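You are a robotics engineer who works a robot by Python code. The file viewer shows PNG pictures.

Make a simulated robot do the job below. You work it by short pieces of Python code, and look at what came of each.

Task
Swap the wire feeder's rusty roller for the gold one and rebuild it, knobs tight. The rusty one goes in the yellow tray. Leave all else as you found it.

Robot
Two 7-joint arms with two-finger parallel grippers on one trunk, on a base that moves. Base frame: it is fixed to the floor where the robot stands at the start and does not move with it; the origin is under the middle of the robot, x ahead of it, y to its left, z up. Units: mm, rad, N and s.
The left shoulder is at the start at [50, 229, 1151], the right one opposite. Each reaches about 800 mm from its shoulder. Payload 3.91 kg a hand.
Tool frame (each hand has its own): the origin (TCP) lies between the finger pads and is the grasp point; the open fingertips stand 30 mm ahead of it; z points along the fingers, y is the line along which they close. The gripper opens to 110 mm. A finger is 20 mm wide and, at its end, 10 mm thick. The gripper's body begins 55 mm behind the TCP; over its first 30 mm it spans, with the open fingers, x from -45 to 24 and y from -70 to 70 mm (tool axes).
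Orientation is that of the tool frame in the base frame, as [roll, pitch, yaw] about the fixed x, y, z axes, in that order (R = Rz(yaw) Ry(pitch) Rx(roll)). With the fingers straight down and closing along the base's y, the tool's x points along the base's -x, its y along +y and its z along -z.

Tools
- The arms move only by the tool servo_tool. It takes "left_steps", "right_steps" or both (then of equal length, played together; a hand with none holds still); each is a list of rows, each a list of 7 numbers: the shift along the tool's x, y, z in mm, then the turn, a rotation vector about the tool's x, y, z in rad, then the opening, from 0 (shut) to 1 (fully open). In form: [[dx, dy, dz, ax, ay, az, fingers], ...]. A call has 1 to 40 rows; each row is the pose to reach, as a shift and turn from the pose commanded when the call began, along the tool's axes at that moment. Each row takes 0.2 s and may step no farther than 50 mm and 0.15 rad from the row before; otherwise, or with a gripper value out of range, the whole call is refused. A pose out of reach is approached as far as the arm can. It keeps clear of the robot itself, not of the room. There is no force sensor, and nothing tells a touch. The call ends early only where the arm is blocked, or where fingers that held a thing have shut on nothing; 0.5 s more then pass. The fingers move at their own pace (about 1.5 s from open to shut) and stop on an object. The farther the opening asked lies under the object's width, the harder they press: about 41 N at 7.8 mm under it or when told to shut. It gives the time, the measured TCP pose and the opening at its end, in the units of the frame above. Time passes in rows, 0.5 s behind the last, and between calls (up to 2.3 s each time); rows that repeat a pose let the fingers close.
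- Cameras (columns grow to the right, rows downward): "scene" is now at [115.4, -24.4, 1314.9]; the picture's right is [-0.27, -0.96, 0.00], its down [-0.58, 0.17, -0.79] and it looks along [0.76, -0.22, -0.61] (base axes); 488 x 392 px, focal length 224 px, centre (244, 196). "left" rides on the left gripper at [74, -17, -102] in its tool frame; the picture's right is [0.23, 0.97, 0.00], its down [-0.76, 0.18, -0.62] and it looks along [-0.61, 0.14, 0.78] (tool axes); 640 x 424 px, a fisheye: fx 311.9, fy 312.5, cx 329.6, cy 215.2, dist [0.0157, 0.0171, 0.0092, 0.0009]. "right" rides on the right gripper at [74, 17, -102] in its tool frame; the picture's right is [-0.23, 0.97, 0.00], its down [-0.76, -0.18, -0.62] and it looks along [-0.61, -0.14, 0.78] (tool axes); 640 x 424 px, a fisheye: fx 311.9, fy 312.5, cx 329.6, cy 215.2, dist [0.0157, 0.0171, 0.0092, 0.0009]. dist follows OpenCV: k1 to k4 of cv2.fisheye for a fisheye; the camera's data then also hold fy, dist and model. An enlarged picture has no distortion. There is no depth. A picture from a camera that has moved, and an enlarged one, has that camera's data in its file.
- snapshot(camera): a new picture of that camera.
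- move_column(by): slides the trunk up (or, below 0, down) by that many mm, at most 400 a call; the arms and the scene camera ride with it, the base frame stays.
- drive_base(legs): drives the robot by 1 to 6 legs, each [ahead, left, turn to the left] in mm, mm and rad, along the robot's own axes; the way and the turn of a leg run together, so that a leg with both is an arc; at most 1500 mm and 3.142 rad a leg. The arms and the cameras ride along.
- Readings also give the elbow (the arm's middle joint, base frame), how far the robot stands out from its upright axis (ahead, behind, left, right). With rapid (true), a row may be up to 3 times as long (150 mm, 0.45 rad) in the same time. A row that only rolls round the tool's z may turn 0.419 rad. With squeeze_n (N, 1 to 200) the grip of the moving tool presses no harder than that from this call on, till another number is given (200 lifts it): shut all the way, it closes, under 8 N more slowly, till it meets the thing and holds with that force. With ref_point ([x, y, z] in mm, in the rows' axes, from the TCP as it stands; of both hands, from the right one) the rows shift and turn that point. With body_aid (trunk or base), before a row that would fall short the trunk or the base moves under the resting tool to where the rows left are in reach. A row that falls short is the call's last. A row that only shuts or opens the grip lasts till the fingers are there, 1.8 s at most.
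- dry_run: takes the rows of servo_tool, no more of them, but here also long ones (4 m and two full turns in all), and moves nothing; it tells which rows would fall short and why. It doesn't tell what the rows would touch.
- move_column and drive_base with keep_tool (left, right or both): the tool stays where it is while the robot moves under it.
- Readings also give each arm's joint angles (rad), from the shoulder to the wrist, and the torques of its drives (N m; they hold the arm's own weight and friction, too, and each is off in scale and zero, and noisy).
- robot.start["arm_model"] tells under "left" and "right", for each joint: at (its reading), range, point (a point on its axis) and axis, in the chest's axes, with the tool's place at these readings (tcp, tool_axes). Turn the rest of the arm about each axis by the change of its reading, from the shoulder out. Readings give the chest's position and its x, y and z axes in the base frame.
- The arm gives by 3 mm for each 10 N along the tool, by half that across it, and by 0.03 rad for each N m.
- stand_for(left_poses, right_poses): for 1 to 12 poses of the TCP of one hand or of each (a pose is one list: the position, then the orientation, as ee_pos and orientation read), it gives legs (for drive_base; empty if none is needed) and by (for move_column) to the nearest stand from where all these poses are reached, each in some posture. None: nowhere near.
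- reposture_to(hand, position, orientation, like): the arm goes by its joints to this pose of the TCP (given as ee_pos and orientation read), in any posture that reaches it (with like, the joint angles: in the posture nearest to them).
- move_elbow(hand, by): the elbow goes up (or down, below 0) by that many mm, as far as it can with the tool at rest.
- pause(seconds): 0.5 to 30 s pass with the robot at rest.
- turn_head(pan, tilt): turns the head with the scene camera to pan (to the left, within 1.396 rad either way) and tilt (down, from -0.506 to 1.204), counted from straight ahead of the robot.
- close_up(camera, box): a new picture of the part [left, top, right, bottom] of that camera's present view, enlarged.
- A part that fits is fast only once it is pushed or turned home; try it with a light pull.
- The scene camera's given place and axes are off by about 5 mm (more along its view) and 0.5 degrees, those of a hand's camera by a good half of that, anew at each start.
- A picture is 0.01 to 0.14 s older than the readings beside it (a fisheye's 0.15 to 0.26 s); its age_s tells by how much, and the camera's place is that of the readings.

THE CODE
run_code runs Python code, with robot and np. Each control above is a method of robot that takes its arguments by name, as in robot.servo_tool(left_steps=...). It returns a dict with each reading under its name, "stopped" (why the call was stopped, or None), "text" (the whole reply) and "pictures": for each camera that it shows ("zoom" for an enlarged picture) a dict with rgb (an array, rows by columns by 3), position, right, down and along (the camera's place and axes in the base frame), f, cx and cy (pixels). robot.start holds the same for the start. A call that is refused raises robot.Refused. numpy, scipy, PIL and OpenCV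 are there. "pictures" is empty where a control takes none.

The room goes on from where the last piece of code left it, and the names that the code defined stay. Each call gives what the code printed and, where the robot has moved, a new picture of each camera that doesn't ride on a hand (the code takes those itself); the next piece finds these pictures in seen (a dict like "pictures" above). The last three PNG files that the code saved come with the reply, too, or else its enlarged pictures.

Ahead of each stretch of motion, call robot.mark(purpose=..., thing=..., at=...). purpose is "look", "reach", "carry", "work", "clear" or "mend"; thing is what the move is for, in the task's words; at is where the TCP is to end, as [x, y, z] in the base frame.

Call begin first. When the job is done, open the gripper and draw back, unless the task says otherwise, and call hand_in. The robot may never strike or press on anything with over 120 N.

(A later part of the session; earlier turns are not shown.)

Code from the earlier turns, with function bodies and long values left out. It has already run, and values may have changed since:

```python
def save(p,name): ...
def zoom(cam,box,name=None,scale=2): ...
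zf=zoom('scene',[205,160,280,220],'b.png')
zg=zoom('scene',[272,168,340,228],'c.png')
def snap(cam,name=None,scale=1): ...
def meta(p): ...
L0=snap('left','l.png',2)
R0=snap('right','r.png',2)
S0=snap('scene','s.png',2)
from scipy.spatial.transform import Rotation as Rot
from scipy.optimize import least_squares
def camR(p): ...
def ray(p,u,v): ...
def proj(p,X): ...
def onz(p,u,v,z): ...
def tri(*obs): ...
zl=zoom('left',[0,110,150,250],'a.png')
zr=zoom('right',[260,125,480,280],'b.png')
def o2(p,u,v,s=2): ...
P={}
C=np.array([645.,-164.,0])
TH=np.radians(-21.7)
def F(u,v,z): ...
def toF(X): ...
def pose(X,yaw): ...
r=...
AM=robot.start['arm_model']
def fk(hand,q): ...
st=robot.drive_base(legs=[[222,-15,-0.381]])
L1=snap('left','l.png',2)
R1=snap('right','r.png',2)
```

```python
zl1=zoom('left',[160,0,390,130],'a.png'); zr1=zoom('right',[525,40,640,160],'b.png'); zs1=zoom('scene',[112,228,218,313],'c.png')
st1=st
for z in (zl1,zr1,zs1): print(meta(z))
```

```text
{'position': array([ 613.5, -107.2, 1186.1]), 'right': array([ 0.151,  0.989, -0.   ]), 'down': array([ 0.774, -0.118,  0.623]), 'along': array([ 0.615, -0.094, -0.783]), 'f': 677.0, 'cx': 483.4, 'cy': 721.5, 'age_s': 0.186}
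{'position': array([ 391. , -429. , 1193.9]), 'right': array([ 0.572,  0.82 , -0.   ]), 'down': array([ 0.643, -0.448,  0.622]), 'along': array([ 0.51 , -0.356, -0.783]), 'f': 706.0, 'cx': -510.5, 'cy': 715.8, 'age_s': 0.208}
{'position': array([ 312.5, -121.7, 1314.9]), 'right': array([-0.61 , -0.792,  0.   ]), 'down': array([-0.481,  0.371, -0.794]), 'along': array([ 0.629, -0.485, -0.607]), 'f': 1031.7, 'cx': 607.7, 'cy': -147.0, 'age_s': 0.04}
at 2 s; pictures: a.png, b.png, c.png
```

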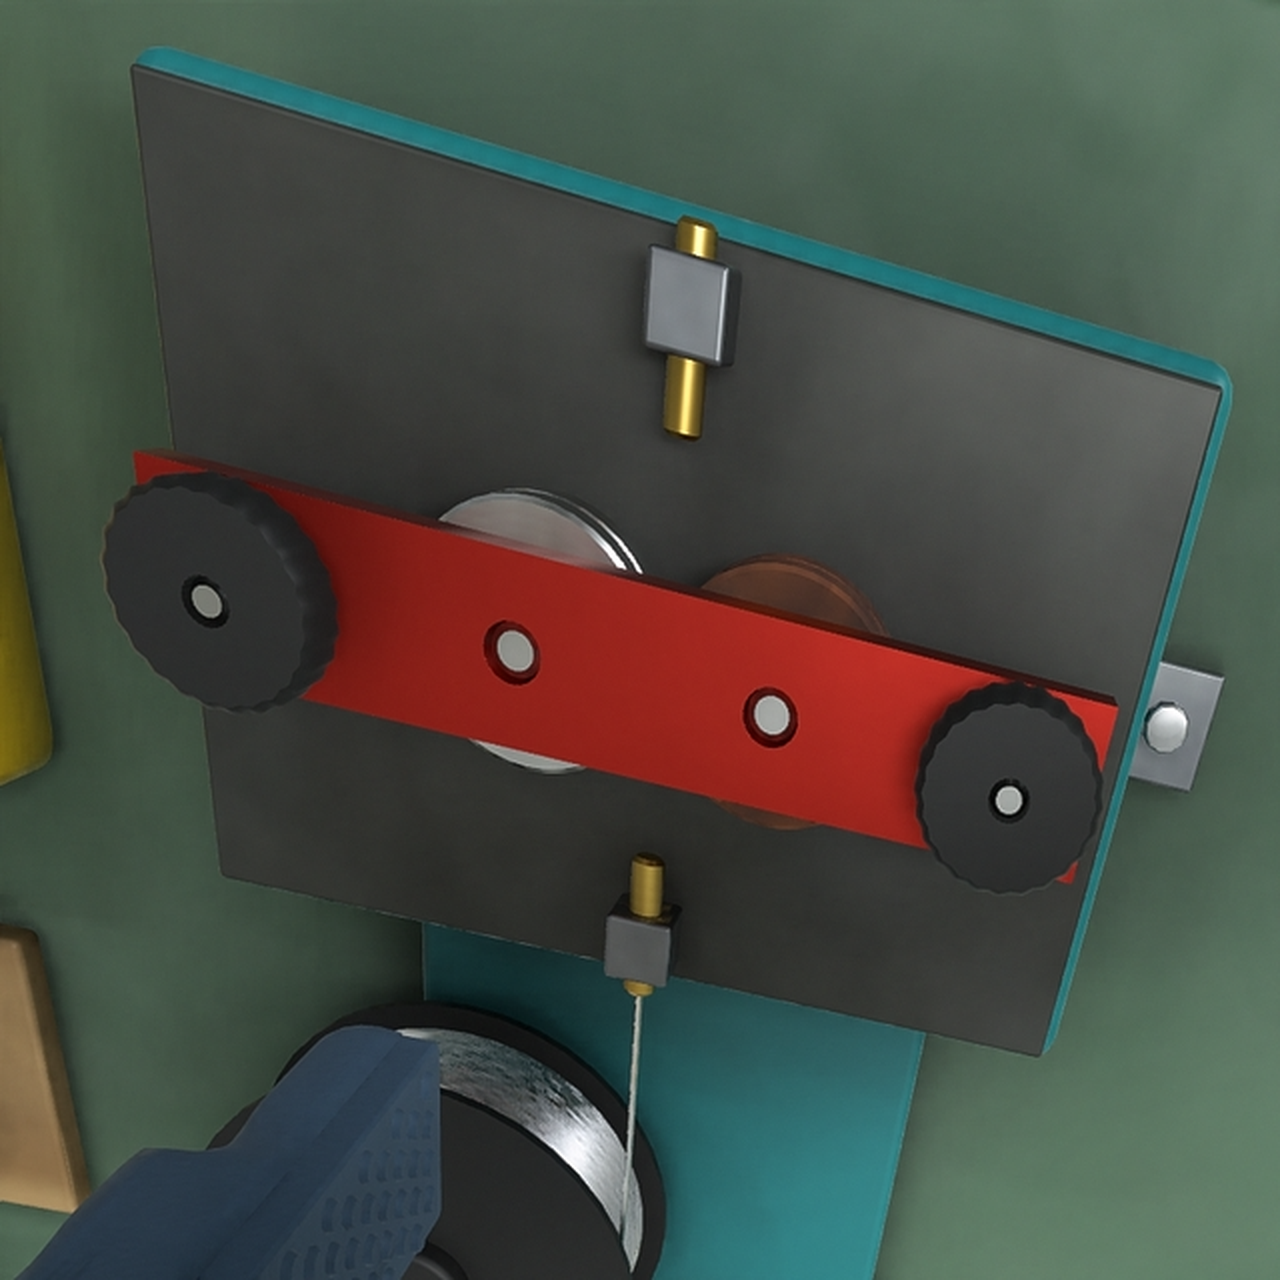

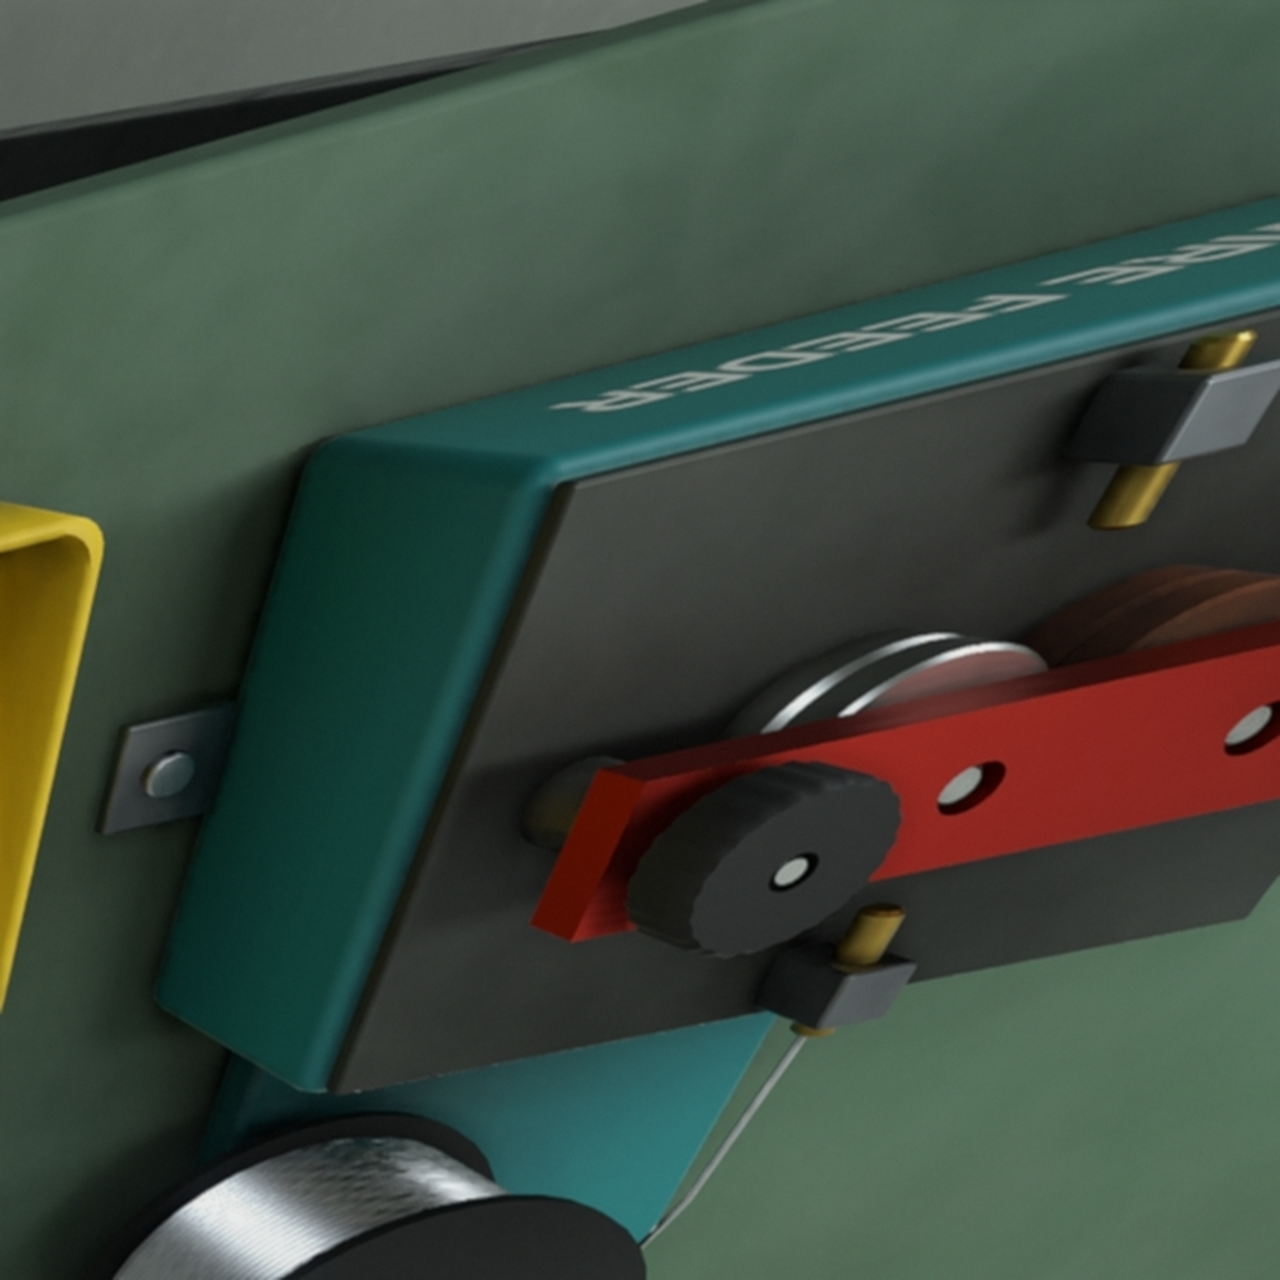

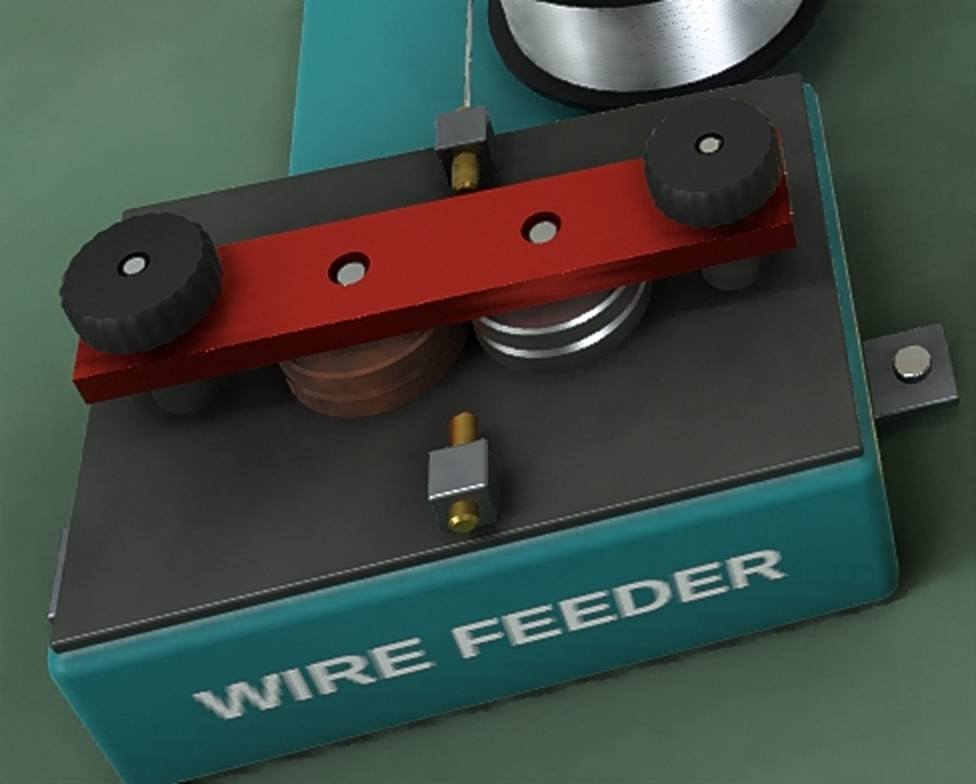

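```python
OBS=[]  # (cam, group, pic, name, u, v, sigma_px)
def add(cam,grp,p,d,s=2,sig=0.6):
    m=meta(p)
    for n,(u,v) in d.items(): OBS.append((cam,grp,m,n,u/s,v/s,sig))
add('scene','s0',zf,dict(studR=(735,269),studL=(204,238),holeR=(559,314),holeL=(379,304),barFR=(798,364),barFRb=(796,396),barFL=(135,324),pFR=(815,582),pFL=(74,535),pBR=(826,291),noz=(439,527),boltR=(872,607)))
add('scene','s0',zg,dict(gold=(395,139)))
add('left','l0',zl,dict(studR=(430,757),holeR=(706,801),holeL=(901,876),barFR=(410,646),barFRb=(447,626),pFR=(478,427),noz=(879,635),gold=(181,730)))
add('right','r0',zr,dict(pFR=(903,765),boltR=(728,791)))
add('left','l1',zl1,dict(studR=(207,601),studL=(1009,800),holeR=(512,653),holeL=(770,717),pinR=(515,650),pinL=(771,715),barFR=(134,452),barFL=(1118,707),barBL=(1074,884),pFR=(132,68),pFL=(1219,390),pBL=(1041,1056),pBR=(221,876)))
add('left','l1',L1,dict(gold=(228,292)))
add('right','r1',zr1,dict(studR=(792,871),holeR=(971,787),pinR=(960,786),pinL=(1247,727),barFR=(643,780),barFRb=(598,769),barBR=(573,941),pFR=(571,487),pBR=(343,1092),pBL=(1246,917),boltR=(172,774)))
add('scene','s1',zs1,dict(studR=(709,145),studL=(134,265),holeR=(541,227),holeL=(349,268),pinR=(542,231),pinL=(350,273),barFR=(794,220),barFRb=(796,246),barFL=(73,378),pFR=(862,447),pFL=(53,641),pBR=(800,74),pBL=(124,210),noz=(462,520),boltR=(912,361)))
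MOUNT={c:np.zeros(6) for c in ('scene','left','right')}; GRP={}; PT={}
def corr(p,cam,grp=None,m=None,g=None):
    m=MOUNT[cam] if m is None else m
    if g is None: g=GRP.get(grp,np.zeros(6))
    R=camR(p); q=dict(p); q['position']=np.array(p['position'])+R@m[:3]+g[:3]
    R2=Rot.from_rotvec(g[3:]).as_matrix()@R@Rot.from_rotvec(m[3:]).as_matrix()
    q['right'],q['down'],q['along']=R2.T; return q
def ba(verbose=True,extra=None):
    names=sorted({o[3] for o in OBS if len({x[1] for x in OBS if x[3]==o[3]})>1}); obs=[o for o in OBS if o[3] in names]
    grps=sorted({o[1] for o in obs}); cams=['scene','left','right']
    x0=np.concatenate([MOUNT[c] for c in cams]+[GRP.get(g,np.zeros(6)) for g in grps]+[PT[n] if n in PT else tri(*[(o[2],o[4],o[5]) for o in obs if o[3]==n])[0] for n in names])
    blocks={}
    for o in obs: blocks.setdefault(id(o[2]),[]).append(o)
    def un(x):
        return dict(zip(cams,x[:18].reshape(3,6))),dict(zip(grps,x[18:18+6*len(grps)].reshape(-1,6))),dict(zip(names,x[18+6*len(grps):].reshape(-1,3)))
    def res(x):
        M,G,X=un(x); r=[]
        for b in blocks.values():
            q=corr(b[0][2],b[0][0],m=M[b[0][0]],g=G[b[0][1]])
            r.append(((proj(q,[X[o[3]] for o in b])-[[o[4],o[5]] for o in b])/b[0][6]).ravel())
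        for c in cams: r.append(M[c]/(np.array([4,4,6,.008,.008,.008])*(1 if c=='scene' else .55)))
        for g in grps: r.append(G[g]/np.array([.6,.6,.6,.0012,.0012,.0012]))
        if extra: r.append(np.array(extra(X),float).ravel())
        return np.concatenate(r)
    s=least_squares(res,x0,x_scale='jac',loss='soft_l1',f_scale=2)
    M,G,X=un(s.x); MOUNT.update(M); GRP.update(G); PT.update(X)
    sd=un(np.sqrt(np.diag(np.linalg.inv(s.jac.T@s.jac))))
    if verbose:
        print('rms',np.sqrt(np.mean(s.fun**2)),'max',np.abs(s.fun).max())
        for c in cams: print(c,M[c][:3],M[c][3:]*1000,sd[0][c][:3])
        for n in (names if verbose is True else verbose): print(n,toF(X[n]).round(2),sd[2][n].round(2))
ba()
q=corr(zl1,'left','l1')
def dist(q,a,b,z): return np.linalg.norm(onz(*o2(q,*a),z)-onz(*o2(q,*b),z))
print('knob',dist(q,(917,785),(1102,812),PT['studL'][2]),'knob hole',dist(q,(989,797),(1029,803),PT['studL'][2]),'stud top',dist(q,(996,798),(1022,802),PT['studL'][2]),'bar hole',dist(q,(743,712),(798,722),PT['holeL'][2]),'pin',dist(q,(754,712),(789,718),PT['pinL'][2]))
```

```text
rms 0.5406226002567898 max 1.740452641779958
scene [4.529 0.828 1.879] [-0.219 -5.653 -0.86 ] [1.916 1.919 2.089]
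left [-0.134  0.016  2.674] [-0.824 -4.608 -2.47 ] [1.786 1.697 2.454]
right [ 0.861  1.01  -1.753] [-0.192  3.062  1.254] [1.43  1.544 2.28 ]
barFL [-12.2   73.21 940.02] [2.45 1.91 2.51]
barFR [-11.67 -76.21 939.4 ] [2.2  1.62 2.48]
barFRb [-11.77 -76.32 930.99] [2.22 1.63 2.51]
boltR [  1.61 -98.22 860.23] [2.32 1.66 2.73]
gold [ 141.38 -190.03  879.87] [2.71 1.97 2.88]
holeL [  1.77  19.15 939.83] [2.38 1.8  2.49]
holeR [  1.83 -21.69 939.9 ] [2.32 1.72 2.48]
noz [-55.01  -1.34 921.4 ] [2.25 1.75 2.5 ]
pBL [ 57.37  80.1  913.45] [2.71 2.   2.66]
pBR [ 57.82 -82.3  913.27] [2.42 1.71 2.6 ]
pFL [-54.45  79.55 912.47] [2.38 1.93 2.54]
pFR [-54.15 -82.89 912.17] [2.12 1.6  2.54]
pinL [  1.79  19.17 938.5 ] [2.39 1.8  2.5 ]
pinR [  1.87 -21.7  938.3 ] [2.32 1.72 2.49]
studL [  1.79  58.63 954.93] [2.44 1.87 2.49]
studR [  2.04 -61.15 954.83] [2.25 1.65 2.45]
knob 29.28221706227361 knob hole 6.338691751928033 stud top 4.122430166303163 bar hole 8.867107444112012 pin 5.66548184734163
at 2 s; pictures: none, as the robot has not moved
```

```python
def Rpsi(psi): return Rot.from_euler('xyz',[np.pi,0,np.pi+TH+psi]).as_matrix()
# commanded state per hand in feeder frame: u,v,z,psi,width
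CMD={}
for h in ('left','right'):
    CMD[h]=np.r_[toF(st[h+'_ee_pos']),2.7606-np.pi-TH,110.]
CMD['right'][2]=1092.
print(CMD)
def rows_of(h,S):
    c=CMD[h]; R=Rpsi(c[3]); p0=F(*c[:3])
    return [[*map(float,R.T@(F(*s[:3])-p0)),0.,0.,float(-(s[3]-c[3])),float(np.clip(s[4]/110,0,1))] for s in S]
def path(start,wps,vmax=40,wmax=0.14,blend=2,ease=True):
    # wps: list of [u,v,z,psi,width,(step mm)]; returns row states on a rounded path
    pts=[np.array(start,float)]; T=[0]
    for w in wps:
        vm=w[5] if len(w)>5 else vmax; w=np.array(w[:5],float); d=w-pts[-1]
        T.append(T[-1]+max(np.linalg.norm(d[:3])/vm,abs(d[3])/wmax,0.5)); pts.append(w)
    pts=np.array(pts); tot=T[-1]+blend; n=int(np.ceil(tot)); out=[]
    for i in range(1,n+1):
        t=tot*i/n; ts=np.linspace(t-blend,t,21)
        out.append(np.array([np.interp(ts,T,pts[:,k]).mean() for k in range(5)]))
    return out
LOG=[]
def meas(r,h):
    R=Rot.from_euler('xyz',r[h+'_orientation']).as_matrix(); e=Rot.from_matrix(R@Rpsi(CMD[h][3]).T).as_rotvec()
    e=Rot.from_euler('z',-TH).apply(e)
    return toF(r[h+'_ee_pos']),e
def report(r,hands):
    print('t',r['time_s'],'stopped',r['stopped'],'chest z',r['chest position'][2])
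    for h in hands:
        p,e=meas(r,h)
        print(h,'cmd',CMD[h].round(2),'err',(p-CMD[h][:3]).round(1),'rot err mrad',(e*1000).round(0),'w',r[h+'_grip_width'],'\n   q',r[h+'_joint angles'],'tau',r[h+'_joint torques'])
def run(left=None,right=None,**kw):
    global st
    S={h:list(s) for h,s in (('left',left),('right',right)) if s is not None}; n=max(map(len,S.values()))
    for h in S: S[h]+=[S[h][-1]]*(n-len(S[h]))
    st=robot.servo_tool(**{h+'_steps':rows_of(h,S[h]) for h in S},**kw)
    for h in S: CMD[h]=np.array(S[h][-1],float)
    LOG.append(({h:CMD[h].copy() for h in CMD},{k:v for k,v in st.items() if k!='pictures'}))
    report(st,S)
    if st['stopped']: print(st['text'])
    return st
def dry(h,S): print(robot.dry_run(**{h+'_steps':rows_of(h,S)})['text'])
def mark(purpose,thing,s): robot.mark(purpose=purpose,thing=thing,at=[round(float(x),1) for x in F(*s[:3])])
KL=toF(PT['studL']); KR=toF(PT['studR'])
S=path(CMD['left'],[[KL[0],KL[1],998,-0.8,48]])
S2=S+[[KL[0],KL[1],973,-0.8,48]]+[[KL[0],KL[1],973,-0.8+0.3*i,48] for i in range(1,22)]
print(len(S)); dry('left',S2)
```

```text
{'left': array([  23.501,   58.323, 1083.   ,   -0.002,  110.   ]), 'right': array([ -63.788, -357.63 , 1092.   ,   -0.002,  110.   ])}
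8
left hand would fall short: row 30 (row 30: joint 3, 7 at its end (1 is at the shoulder); short by 2.0 mm and 0.209 rad; another posture of the arm reaches the last pose; with body_aid the robot looks for a place from which the rows are in reach)
at 2 s; pictures: scene
```

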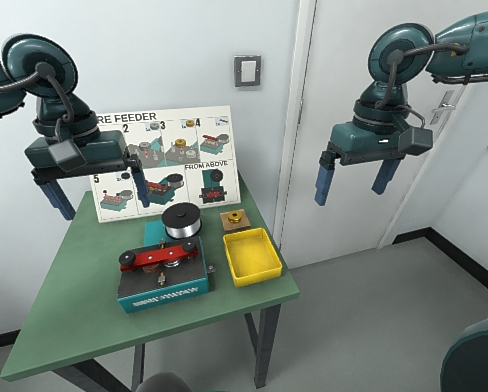

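```python
mark('reach','left knob',[KL[0],KL[1],973])
run(left=S)
L2=snap('left','l.png',2)
def zat(cam,p,X,half,name=None,scale=2):
    c=proj(corr(p,cam),X)[0]; W,H=(488,392) if cam=='scene' else (640,424)
    hv=half*(392/488 if cam=='scene' else 1)
    box=[max(0,c[0]-half),max(0,c[1]-hv),min(W,c[0]+half),min(H,c[1]+hv)]
    return zoom(cam,[int(round(b)) for b in box],name,scale)
zl2=zat('left',L2,F(0,10,945),170,'a.png')
zs2=zat('scene',seen['scene'],F(0,50,960),40,'c.png')
for n in PT: print(n,(proj(corr(zl2,'left'),PT[n])[0]*2).round(0))
```

```text
t 4.2 stopped None chest z 1149.8
left cmd [  1.79  58.63 998.    -0.8   48.  ] err [2.6 0.7 1. ] rot err mrad [ 0. -0. -2.] w 47.1 
   q [1.614, 0.611, -1.504, 1.805, -1.515, 1.651, -2.742] tau [11.82, 1.57, 7.93, 0.8, 0.07, -0.01, 0.19]
barFL [972. 485.]
barFR [462. 812.]
barFRb [476. 791.]
boltR [558. 713.]
gold [ 647. 1051.]
holeL [794. 673.]
holeR [659. 755.]
noz [557. 474.]
pBL [1138.  667.]
pBR [670. 907.]
pFL [877. 220.]
pFR [351. 643.]
pinL [795. 670.]
pinR [661. 751.]
studL [946. 617.]
studR [522. 865.]
at 4 s; pictures: scene, l.png, a.png, c.png
```

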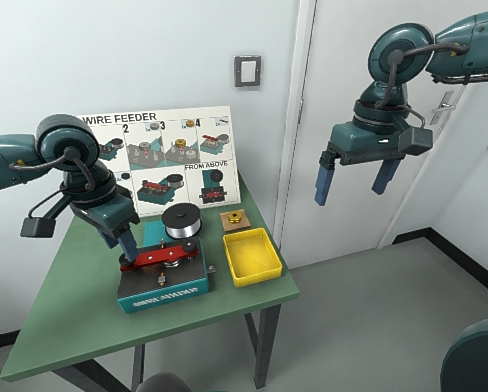

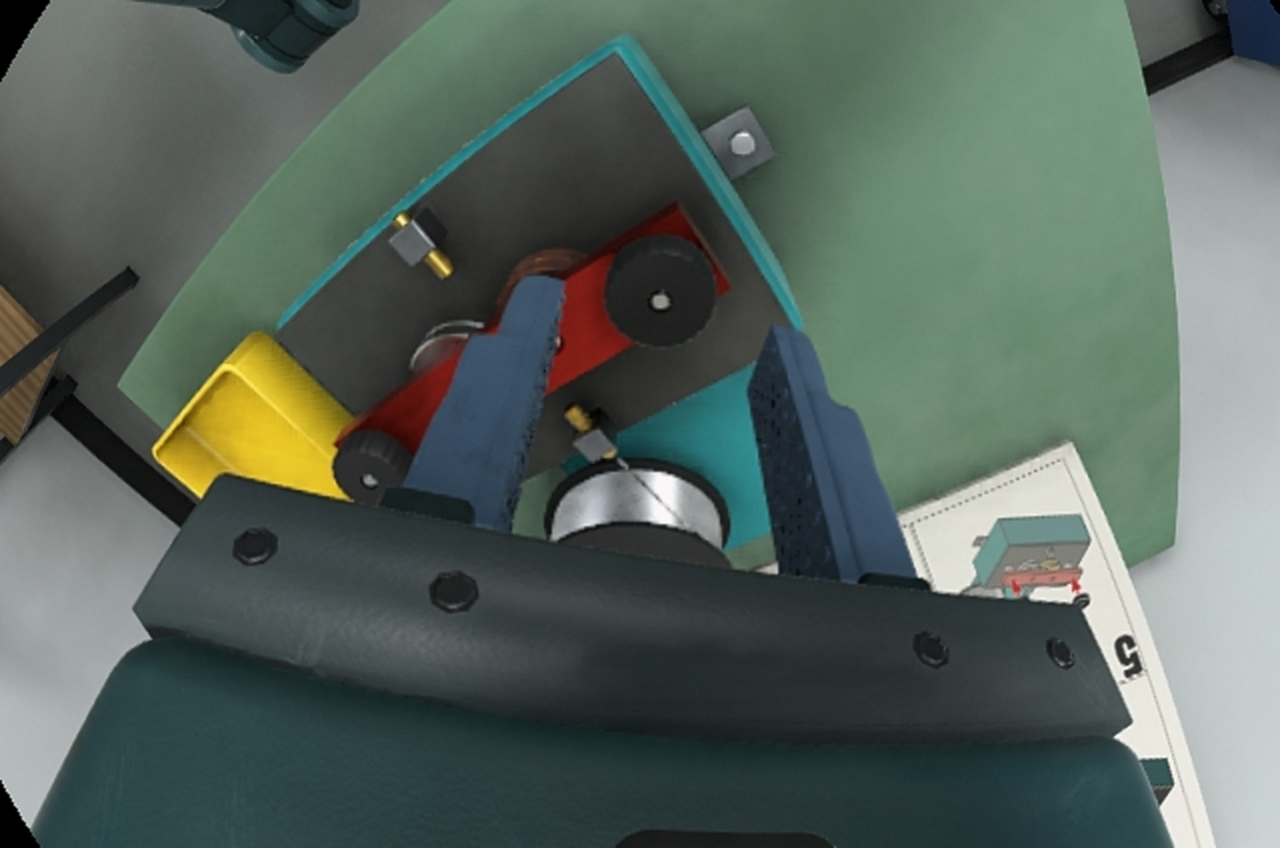

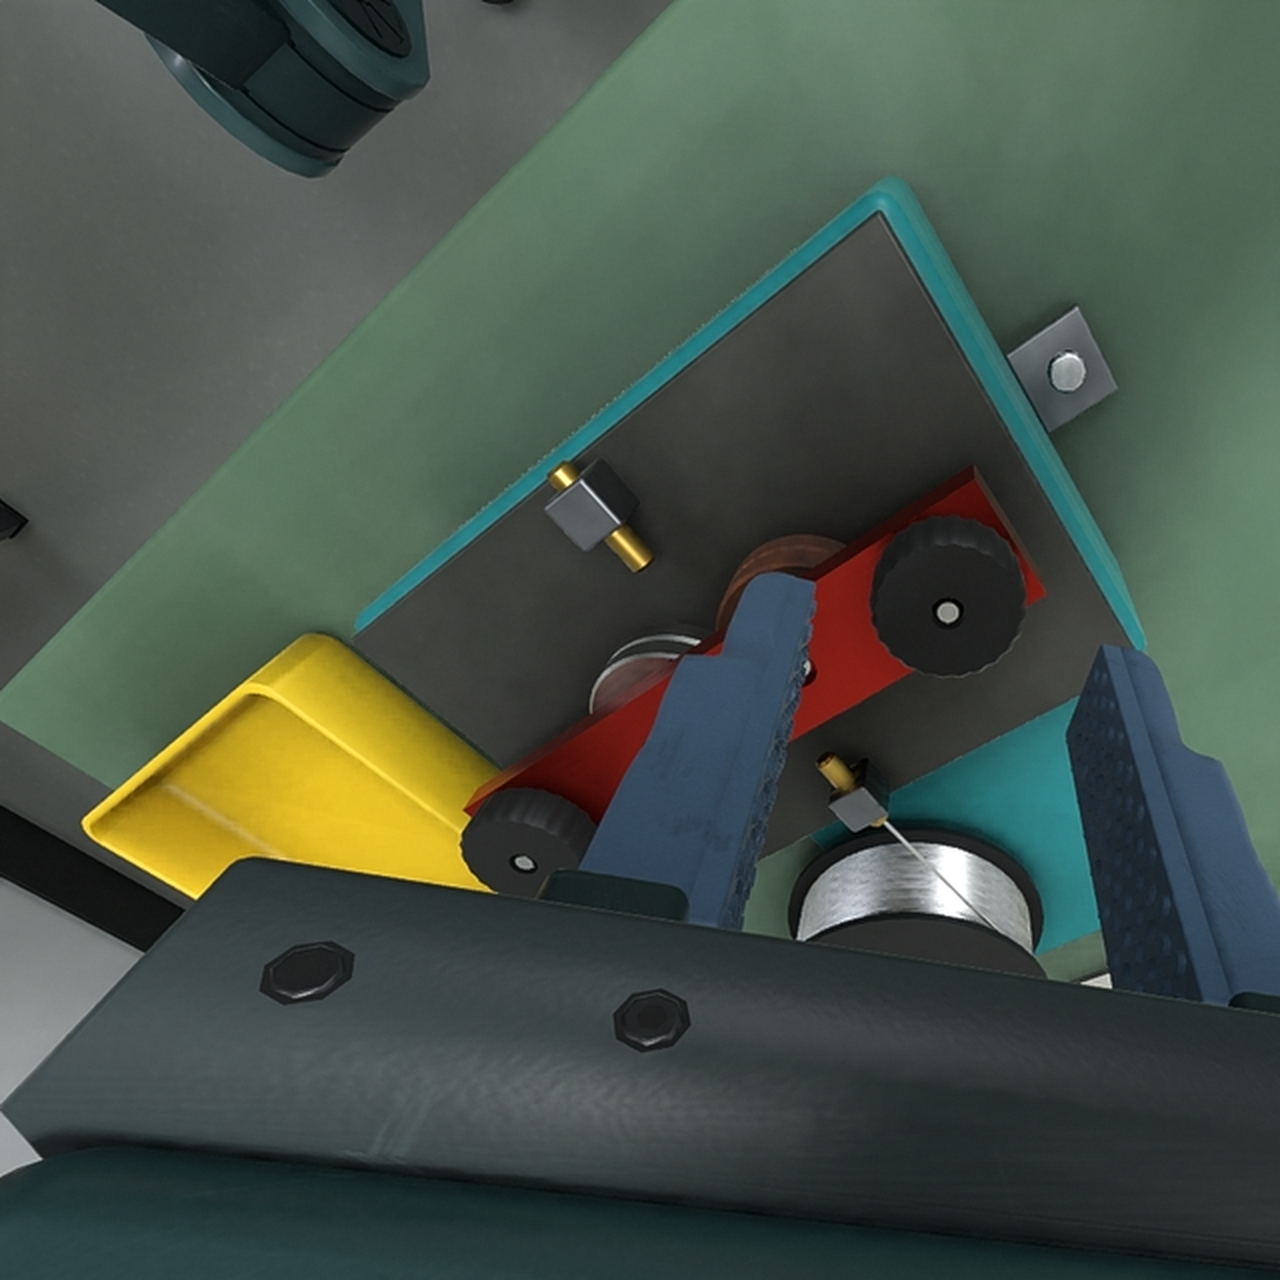

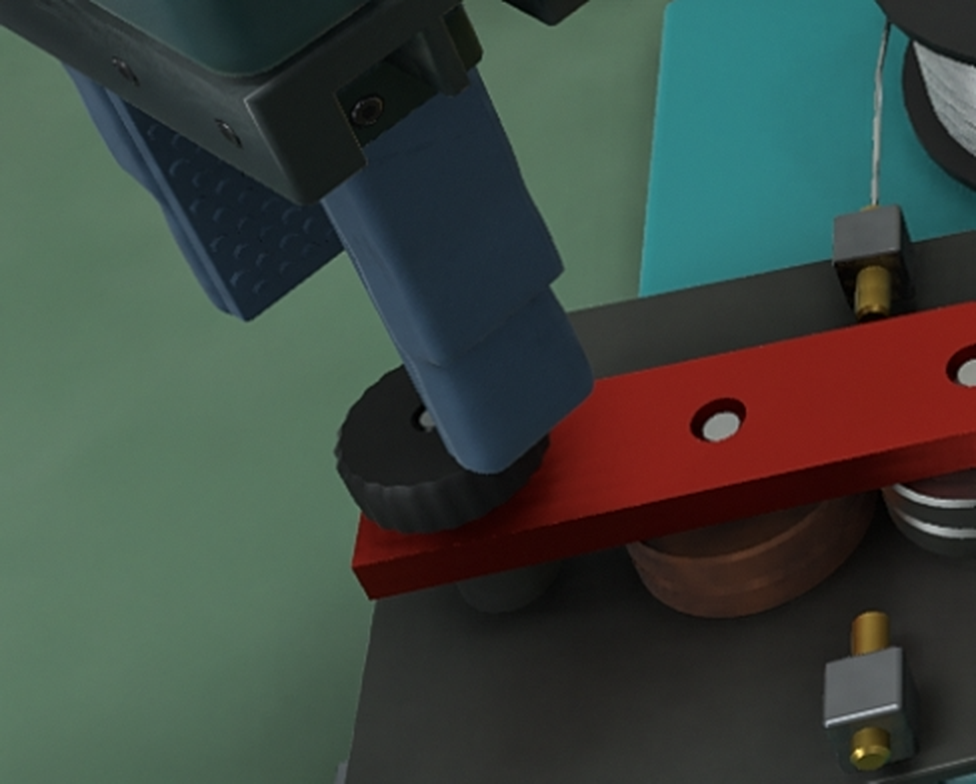

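```python
add('left','l2',zl2,dict(studR=(524,862),studL=(948,612),barFL=(974,480),barFR=(465,809),barBL=(1045,595),pFL=(879,213),pFR=(354,639),boltL=(1067,373)))
add('left','l1',zl1,dict(boltL=(1167,728)))
ba(['studL','studR','holeL','pFL','barFL'])
def toolpose(r,h): return np.array(r[h+'_ee_pos']),Rot.from_euler('xyz',r[h+'_orientation']).as_matrix()
p,R=toolpose(st,'left'); q=corr(zl2,'left')
print('cam in tool',R.T@(zl2['position']-p), R.T@(q['position']-p))
for x in (10,-10):
    for y in (-24,24): print(x,y,proj(q,p+R@[x,y,30])[0]*2)
r=robot.snapshot(camera='left'); print(r['text']); print([k for k in r])
print(GRP)
```

```text
rms 0.5391164136832122 max 1.8987626795208712
scene [4.138 1.    1.739] [-0.002 -6.274 -0.274] [1.537 1.886 1.771]
left [0.435 0.294 2.882] [-2.13  -4.1   -2.005] [1.019 1.35  1.838]
right [ 0.966  1.08  -1.355] [-0.434  4.051  1.201] [1.224 1.474 1.915]
studL [  2.19  59.53 954.71] [1.02 0.97 2.14]
studR [  2.58 -60.38 954.41] [0.95 0.9  2.09]
holeL [  2.24  20.05 939.49] [1.01 0.95 2.14]
pFL [-54.12  80.53 912.13] [1.   0.97 2.17]
barFL [-11.75  74.15 939.74] [1.02 0.98 2.16]
cam in tool [  75.207  -18.746 -102.011] [ 73.33  -17.861 -99.943]
10 -24 [826.067 579.758]
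10 24 [1101.922  639.376]
-10 -24 [810.362 681.134]
-10 24 [1065.555  731.884]
taken
['stopped', 'text', 'taken', 'pictures']
{'l0': array([ 0.377,  0.088,  0.326, -0.001, -0.001,  0.001]), 'l1': array([-0.356,  0.068, -0.657,  0.001,  0.   , -0.   ]), 'r0': array([-0.165,  0.11 , -0.232,  0.   ,  0.   ,  0.   ]), 'r1': array([ 0.182, -0.125,  0.322, -0.   , -0.001, -0.   ]), 's0': array([-0.124,  0.036, -0.068,  0.   ,  0.   ,  0.   ]), 's1': array([ 0.051, -0.147,  0.039, -0.   ,  0.   ,  0.   ]), 'l2': array([ 0.038, -0.032,  0.211, -0.   ,  0.   , -0.001])}
at 4 s; pictures: none, as the robot has not moved
```

```python
PAIRS={'left':[(robot.start,meta(L0)),(st1,meta(L1)),(st,meta(L2))],'right':[(robot.start,meta(R0)),(st1,meta(R1)),(st,meta(snap('right')))]}
def mount_given(h):
    ts=[];Rs=[]
    for r,c in PAIRS[h]:
        p,R=toolpose(r,h); ts.append(R.T@(c['position']-p)); Rs.append(R.T@camR(c))
    nom=np.array([74,-17 if h=='left' else 17,-102.])
    return np.clip(np.mean(ts,0),nom-.5,nom+.5),Rot.from_matrix(Rs).mean().as_matrix(),np.array(ts)
def camtcp(h,c):
    t,Rm,_=mount_given(h); R=camR(c)@Rm.T; return c['position']-R@t,R
for h in PAIRS:
    print(h,mount_given(h)[2])
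    for r,c in PAIRS[h]:
        p,R=camtcp(h,c); pf,Rf,_=fk(h,r[h+'_joint angles']); pf=np.array(r['chest position'])+np.array(r['chest axes']).T@pf
        print(toF(p),toF(r[h+'_ee_pos']),toF(pf),Rot.from_matrix(R).as_euler('xyz'))
print(meta(seen['scene']),meta(zs1))
print(st['text'])
```

```text
left [[  74.27   -19.079 -101.989]
 [  73.721  -17.57  -103.072]
 [  75.207  -18.746 -102.011]]
[-272.699  195.405 1082.925] [-273.293  196.69  1083.3  ] [-272.629  196.291 1083.434] [ 3.141 -0.     3.14 ]
[  24.08    58.242 1083.642] [  23.501   58.323 1083.   ] [  25.811   59.294 1082.759] [-3.14  -0.001  2.76 ]
[  2.91   58.821 998.734] [  4.376  59.322 999.   ] [  4.545  60.313 997.972] [-3.141  0.001  1.961]
right [[  73.027   16.823 -102.01 ]
 [  74.158   17.295 -102.784]
 [  74.158   17.295 -102.784]]
[-199.297 -224.313 1092.62 ] [-200.355 -224.597 1092.9  ] [-200.128 -223.312 1092.178] [3.141 0.003 3.141]
[ -64.338 -357.547 1091.373] [ -63.788 -357.63  1091.2  ] [ -62.765 -356.529 1091.406] [-3.14  -0.001  2.761]
[ -64.105 -357.603 1091.486] [ -63.565 -357.649 1091.3  ] [ -62.567 -356.628 1091.549] [-3.14 -0.    2.76]
{'position': array([ 312.8, -121.8, 1314.9]), 'right': array([-0.611, -0.792,  0.   ]), 'down': array([-0.481,  0.371, -0.795]), 'along': array([ 0.629, -0.485, -0.607]), 'f': 224.1, 'cx': 244.0, 'cy': 196.0, 'age_s': 0.046} {'position': array([ 312.5, -121.7, 1314.9]), 'right': array([-0.61 , -0.792,  0.   ]), 'down': array([-0.481,  0.371, -0.794]), 'along': array([ 0.629, -0.485, -0.607]), 'f': 1031.7, 'cx': 607.7, 'cy': -147.0, 'age_s': 0.04}
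time_s: 4.2
left_ee_pos: [671.0, -110.5, 999.0]
left_orientation: [3.141, 0.0, 1.961]
left_grip_width: 47.1
left_joint angles: [1.614, 0.611, -1.504, 1.805, -1.515, 1.651, -2.742]
left_joint torques: [11.82, 1.57, 7.93, 0.8, 0.07, -0.01, 0.19]
left_elbow: [652.4, 190.9, 1163.1]
right_ee_pos: [453.7, -472.8, 1091.3]
right_orientation: [-3.141, 0.001, 2.761]
right_grip_width: 110.1
right_joint angles: [-0.361, 2.213, 0.524, 2.018, -0.995, 1.388, -2.464]
right_joint torques: [6.92, 7.22, 4.47, -4.11, -0.05, -0.04, -0.03]
right_elbow: [163.3, -544.7, 1328.5]
left joints allow a turn about the tool's z of: [0.175, -5.76]
trunk travel left (down, up): [-371.0, 132.0]
robot x, y, heading: [211.7, -51.7, -0.381]
stands out: [500.0, 295.0, 450.0, 546.0]
chest position: [216.2, -55.6, 1149.8]
chest axes: [[0.9281, -0.3722, 0.0], [0.3722, 0.9281, 0.0], [0.0, 0.0, 1.0]]
head pan, tilt: [-0.276, 0.653]
at 4 s; pictures: none, as the robot has not moved
```

```python
OFF={'left':np.array([0.9,0.1,0.7]),'right':np.array([-0.3,0,-0.5])}
KL=toF(PT['studL'])-OFF['left']; KR=toF(PT['studR'])-OFF['left']
g=[KL[0],KL[1],972.5,-0.8,44]
S=path(CMD['left'],[g+[20]],blend=1)+[g[:4]+[0]]
run(left=S)
def look(h,name=None):
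    p=snap(h,name,2); PAIRS[h].append((st,meta(p))); t,R=camtcp(h,p)
    e=Rot.from_euler('z',-TH).apply(Rot.from_matrix(R@Rpsi(CMD[h][3]).T).as_rotvec())
    print('camtcp',h,toF(t).round(2),'minus cmd',(toF(t)-CMD[h][:3]).round(2),'rot',(e*1000).round(1)); return p
L3=look('left')
zl3=zat('left',L3,F(0,20,945),170,'a.png')
zk3=zat('left',L3,PT['studL'],55,'b.png')
zs3=zat('scene',seen['scene'],F(0,50,960),40,'c.png')
```

```text
t 5.9 stopped None chest z 1149.8
left cmd [  1.29  59.43 972.5   -0.8    0.  ] err [ 3.1 -1.   1.4] rot err mrad [ 2. -2.  0.] w 27.0 
   q [1.571, 0.616, -1.529, 1.815, -1.562, 1.611, -2.738] tau [11.06, 0.3, 7.32, 1.33, 0.31, -0.1, 0.13]
camtcp left [  3.06  59.77 974.02] minus cmd [1.77 0.34 1.52] rot [ 1.  -1.  -2.1]
at 6 s; pictures: scene, a.png, b.png, c.png
```

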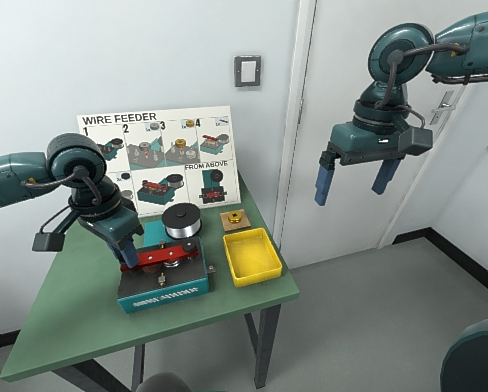

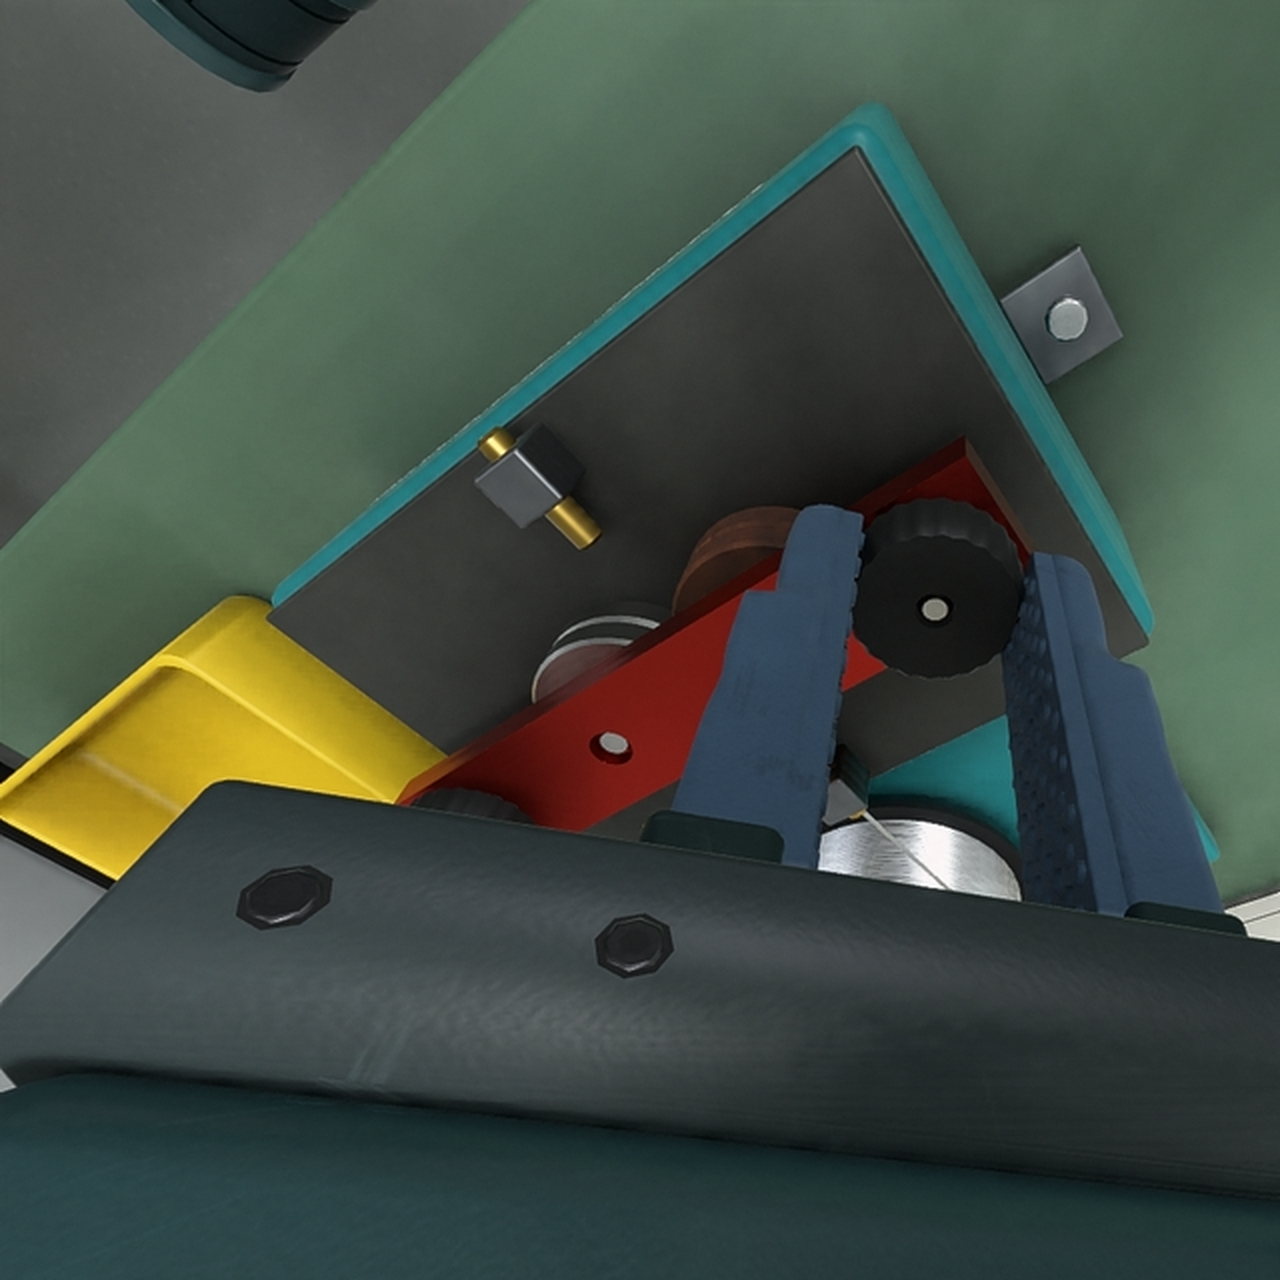

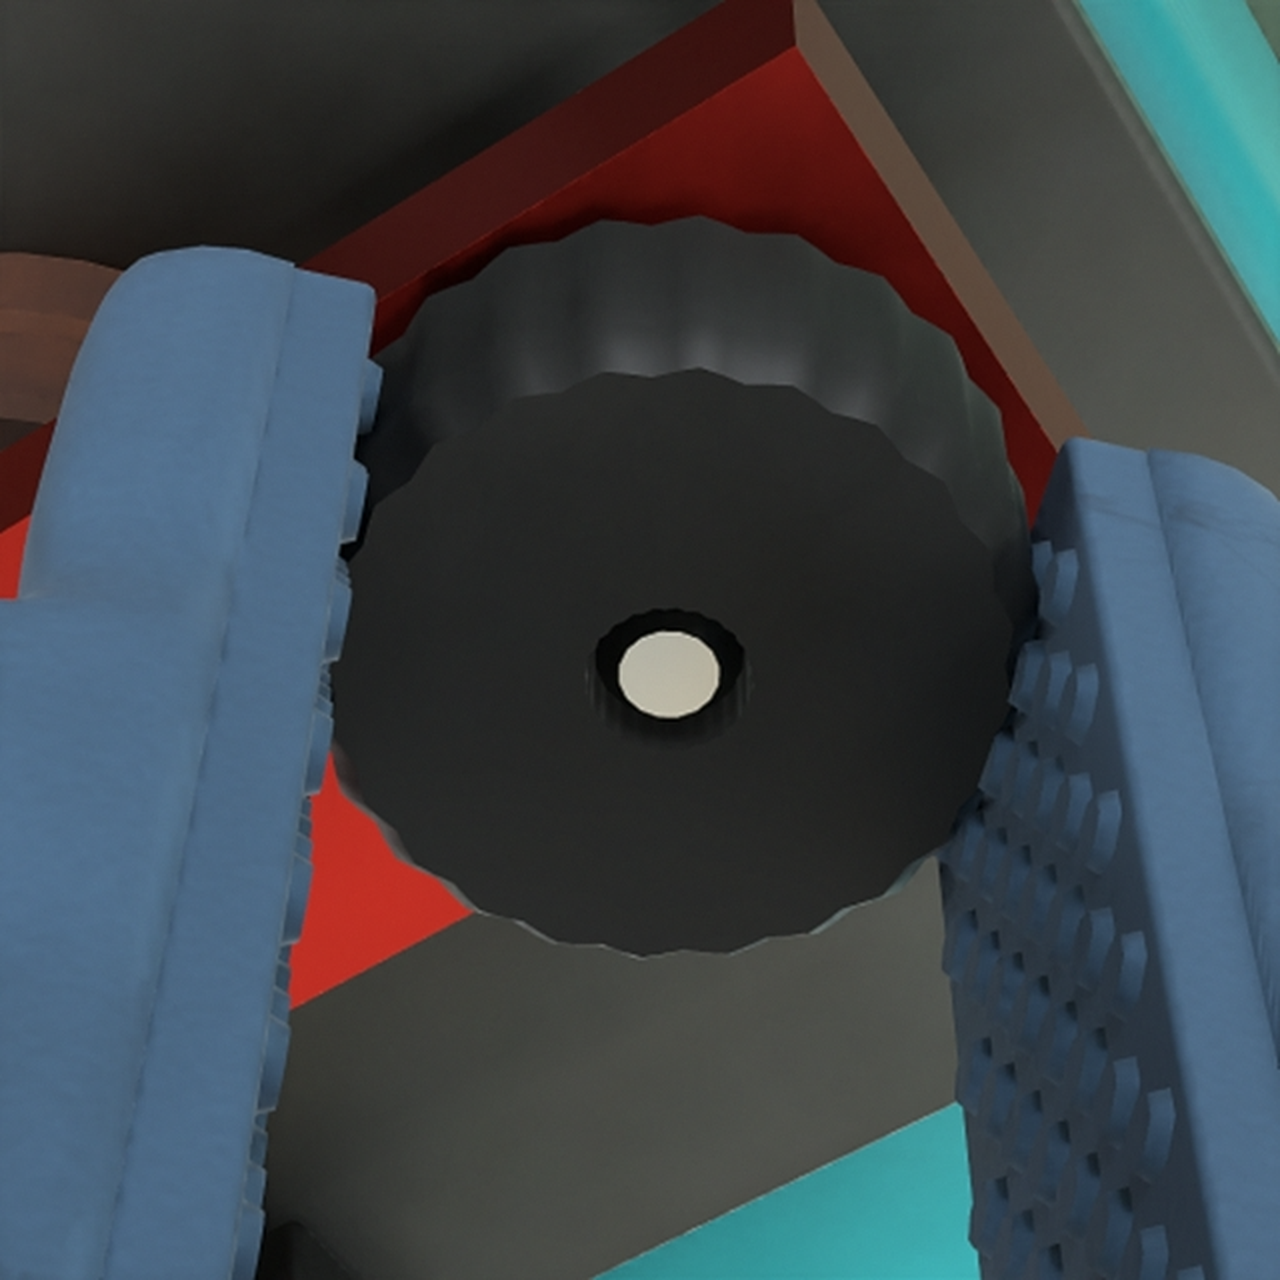

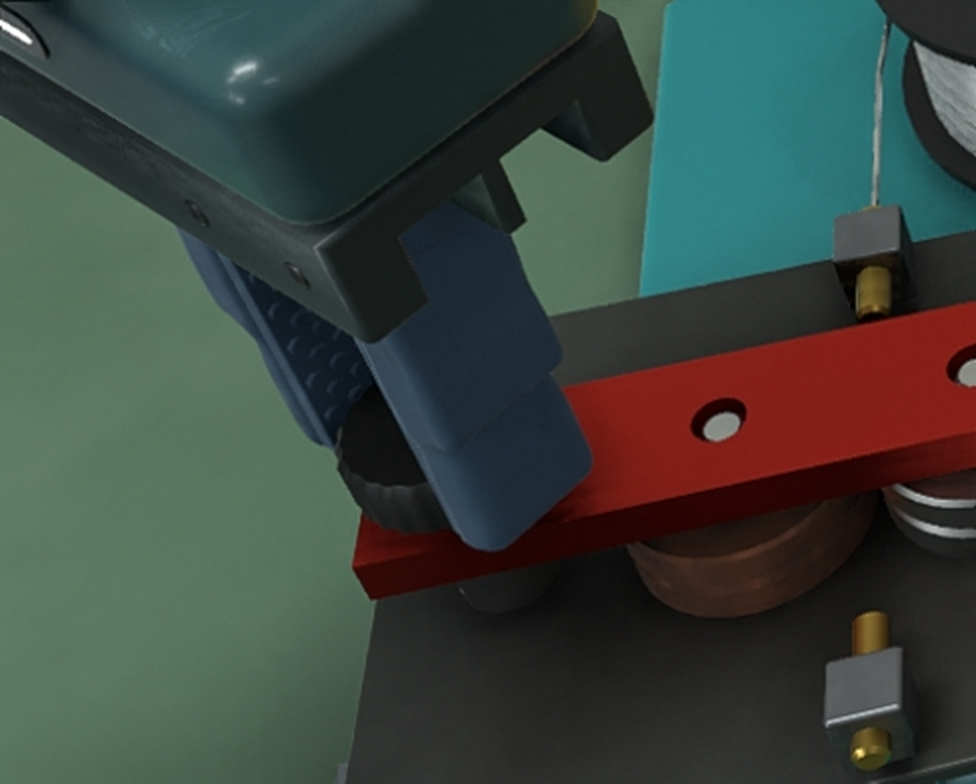

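```python
add('left','l3',zl3,dict(studL=(935,609),barFL=(966,453),pFL=(856,149),pFR=(269,622),pBL=(1147,644),boltL=(1067,320),pinR=(613,743),holeR=(611,747)))
add('left','l3',zk3,dict(studL=(669.5,674.5),barFL=(797,47)),sig=1.0)
def turn(start,dpsi,dz=0,w=None,rate=0.40,duv=(0,0)):
    n=int(np.ceil(abs(dpsi)/rate))+1; wts=np.ones(n); wts[0]=wts[-1]=.5; fr=np.cumsum(wts)/wts.sum()
    s=np.array(start,float)
    return [np.array([s[0]+duv[0]*f,s[1]+duv[1]*f,s[2]+dz*f,s[3]+dpsi*f,s[4] if w is None else w]) for f in fr]
mark('work','left knob',CMD['left'])
try:
    run(left=turn(CMD['left'],3.1,1.2,duv=(0.4,0.2)))
except robot.Refused as e: print('refused',e)
L4=look('left')
zl4=zat('left',L4,F(0,20,945),170,'a.png')
zk4=zat('left',L4,PT['studL'],55,'b.png')
zs4=zat('scene',seen['scene'],F(0,50,960),40,'c.png')
```

```text
t 8.1 stopped None chest z 1152.7
left cmd [  1.69  59.63 973.7    2.3    0.  ] err [ 3.1 -1.3  0.7] rot err mrad [ 0.  1. -3.] w 27.0 
   q [1.587, 0.616, -1.553, 1.812, -1.55, 1.592, 0.358] tau [11.26, 1.23, 8.01, 0.86, 0.02, -0.04, 0.17]
camtcp left [  1.    59.04 974.09] minus cmd [-0.69 -0.59  0.39] rot [-0.9  1.  -1. ]
at 8 s; pictures: scene, a.png, b.png, c.png
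```

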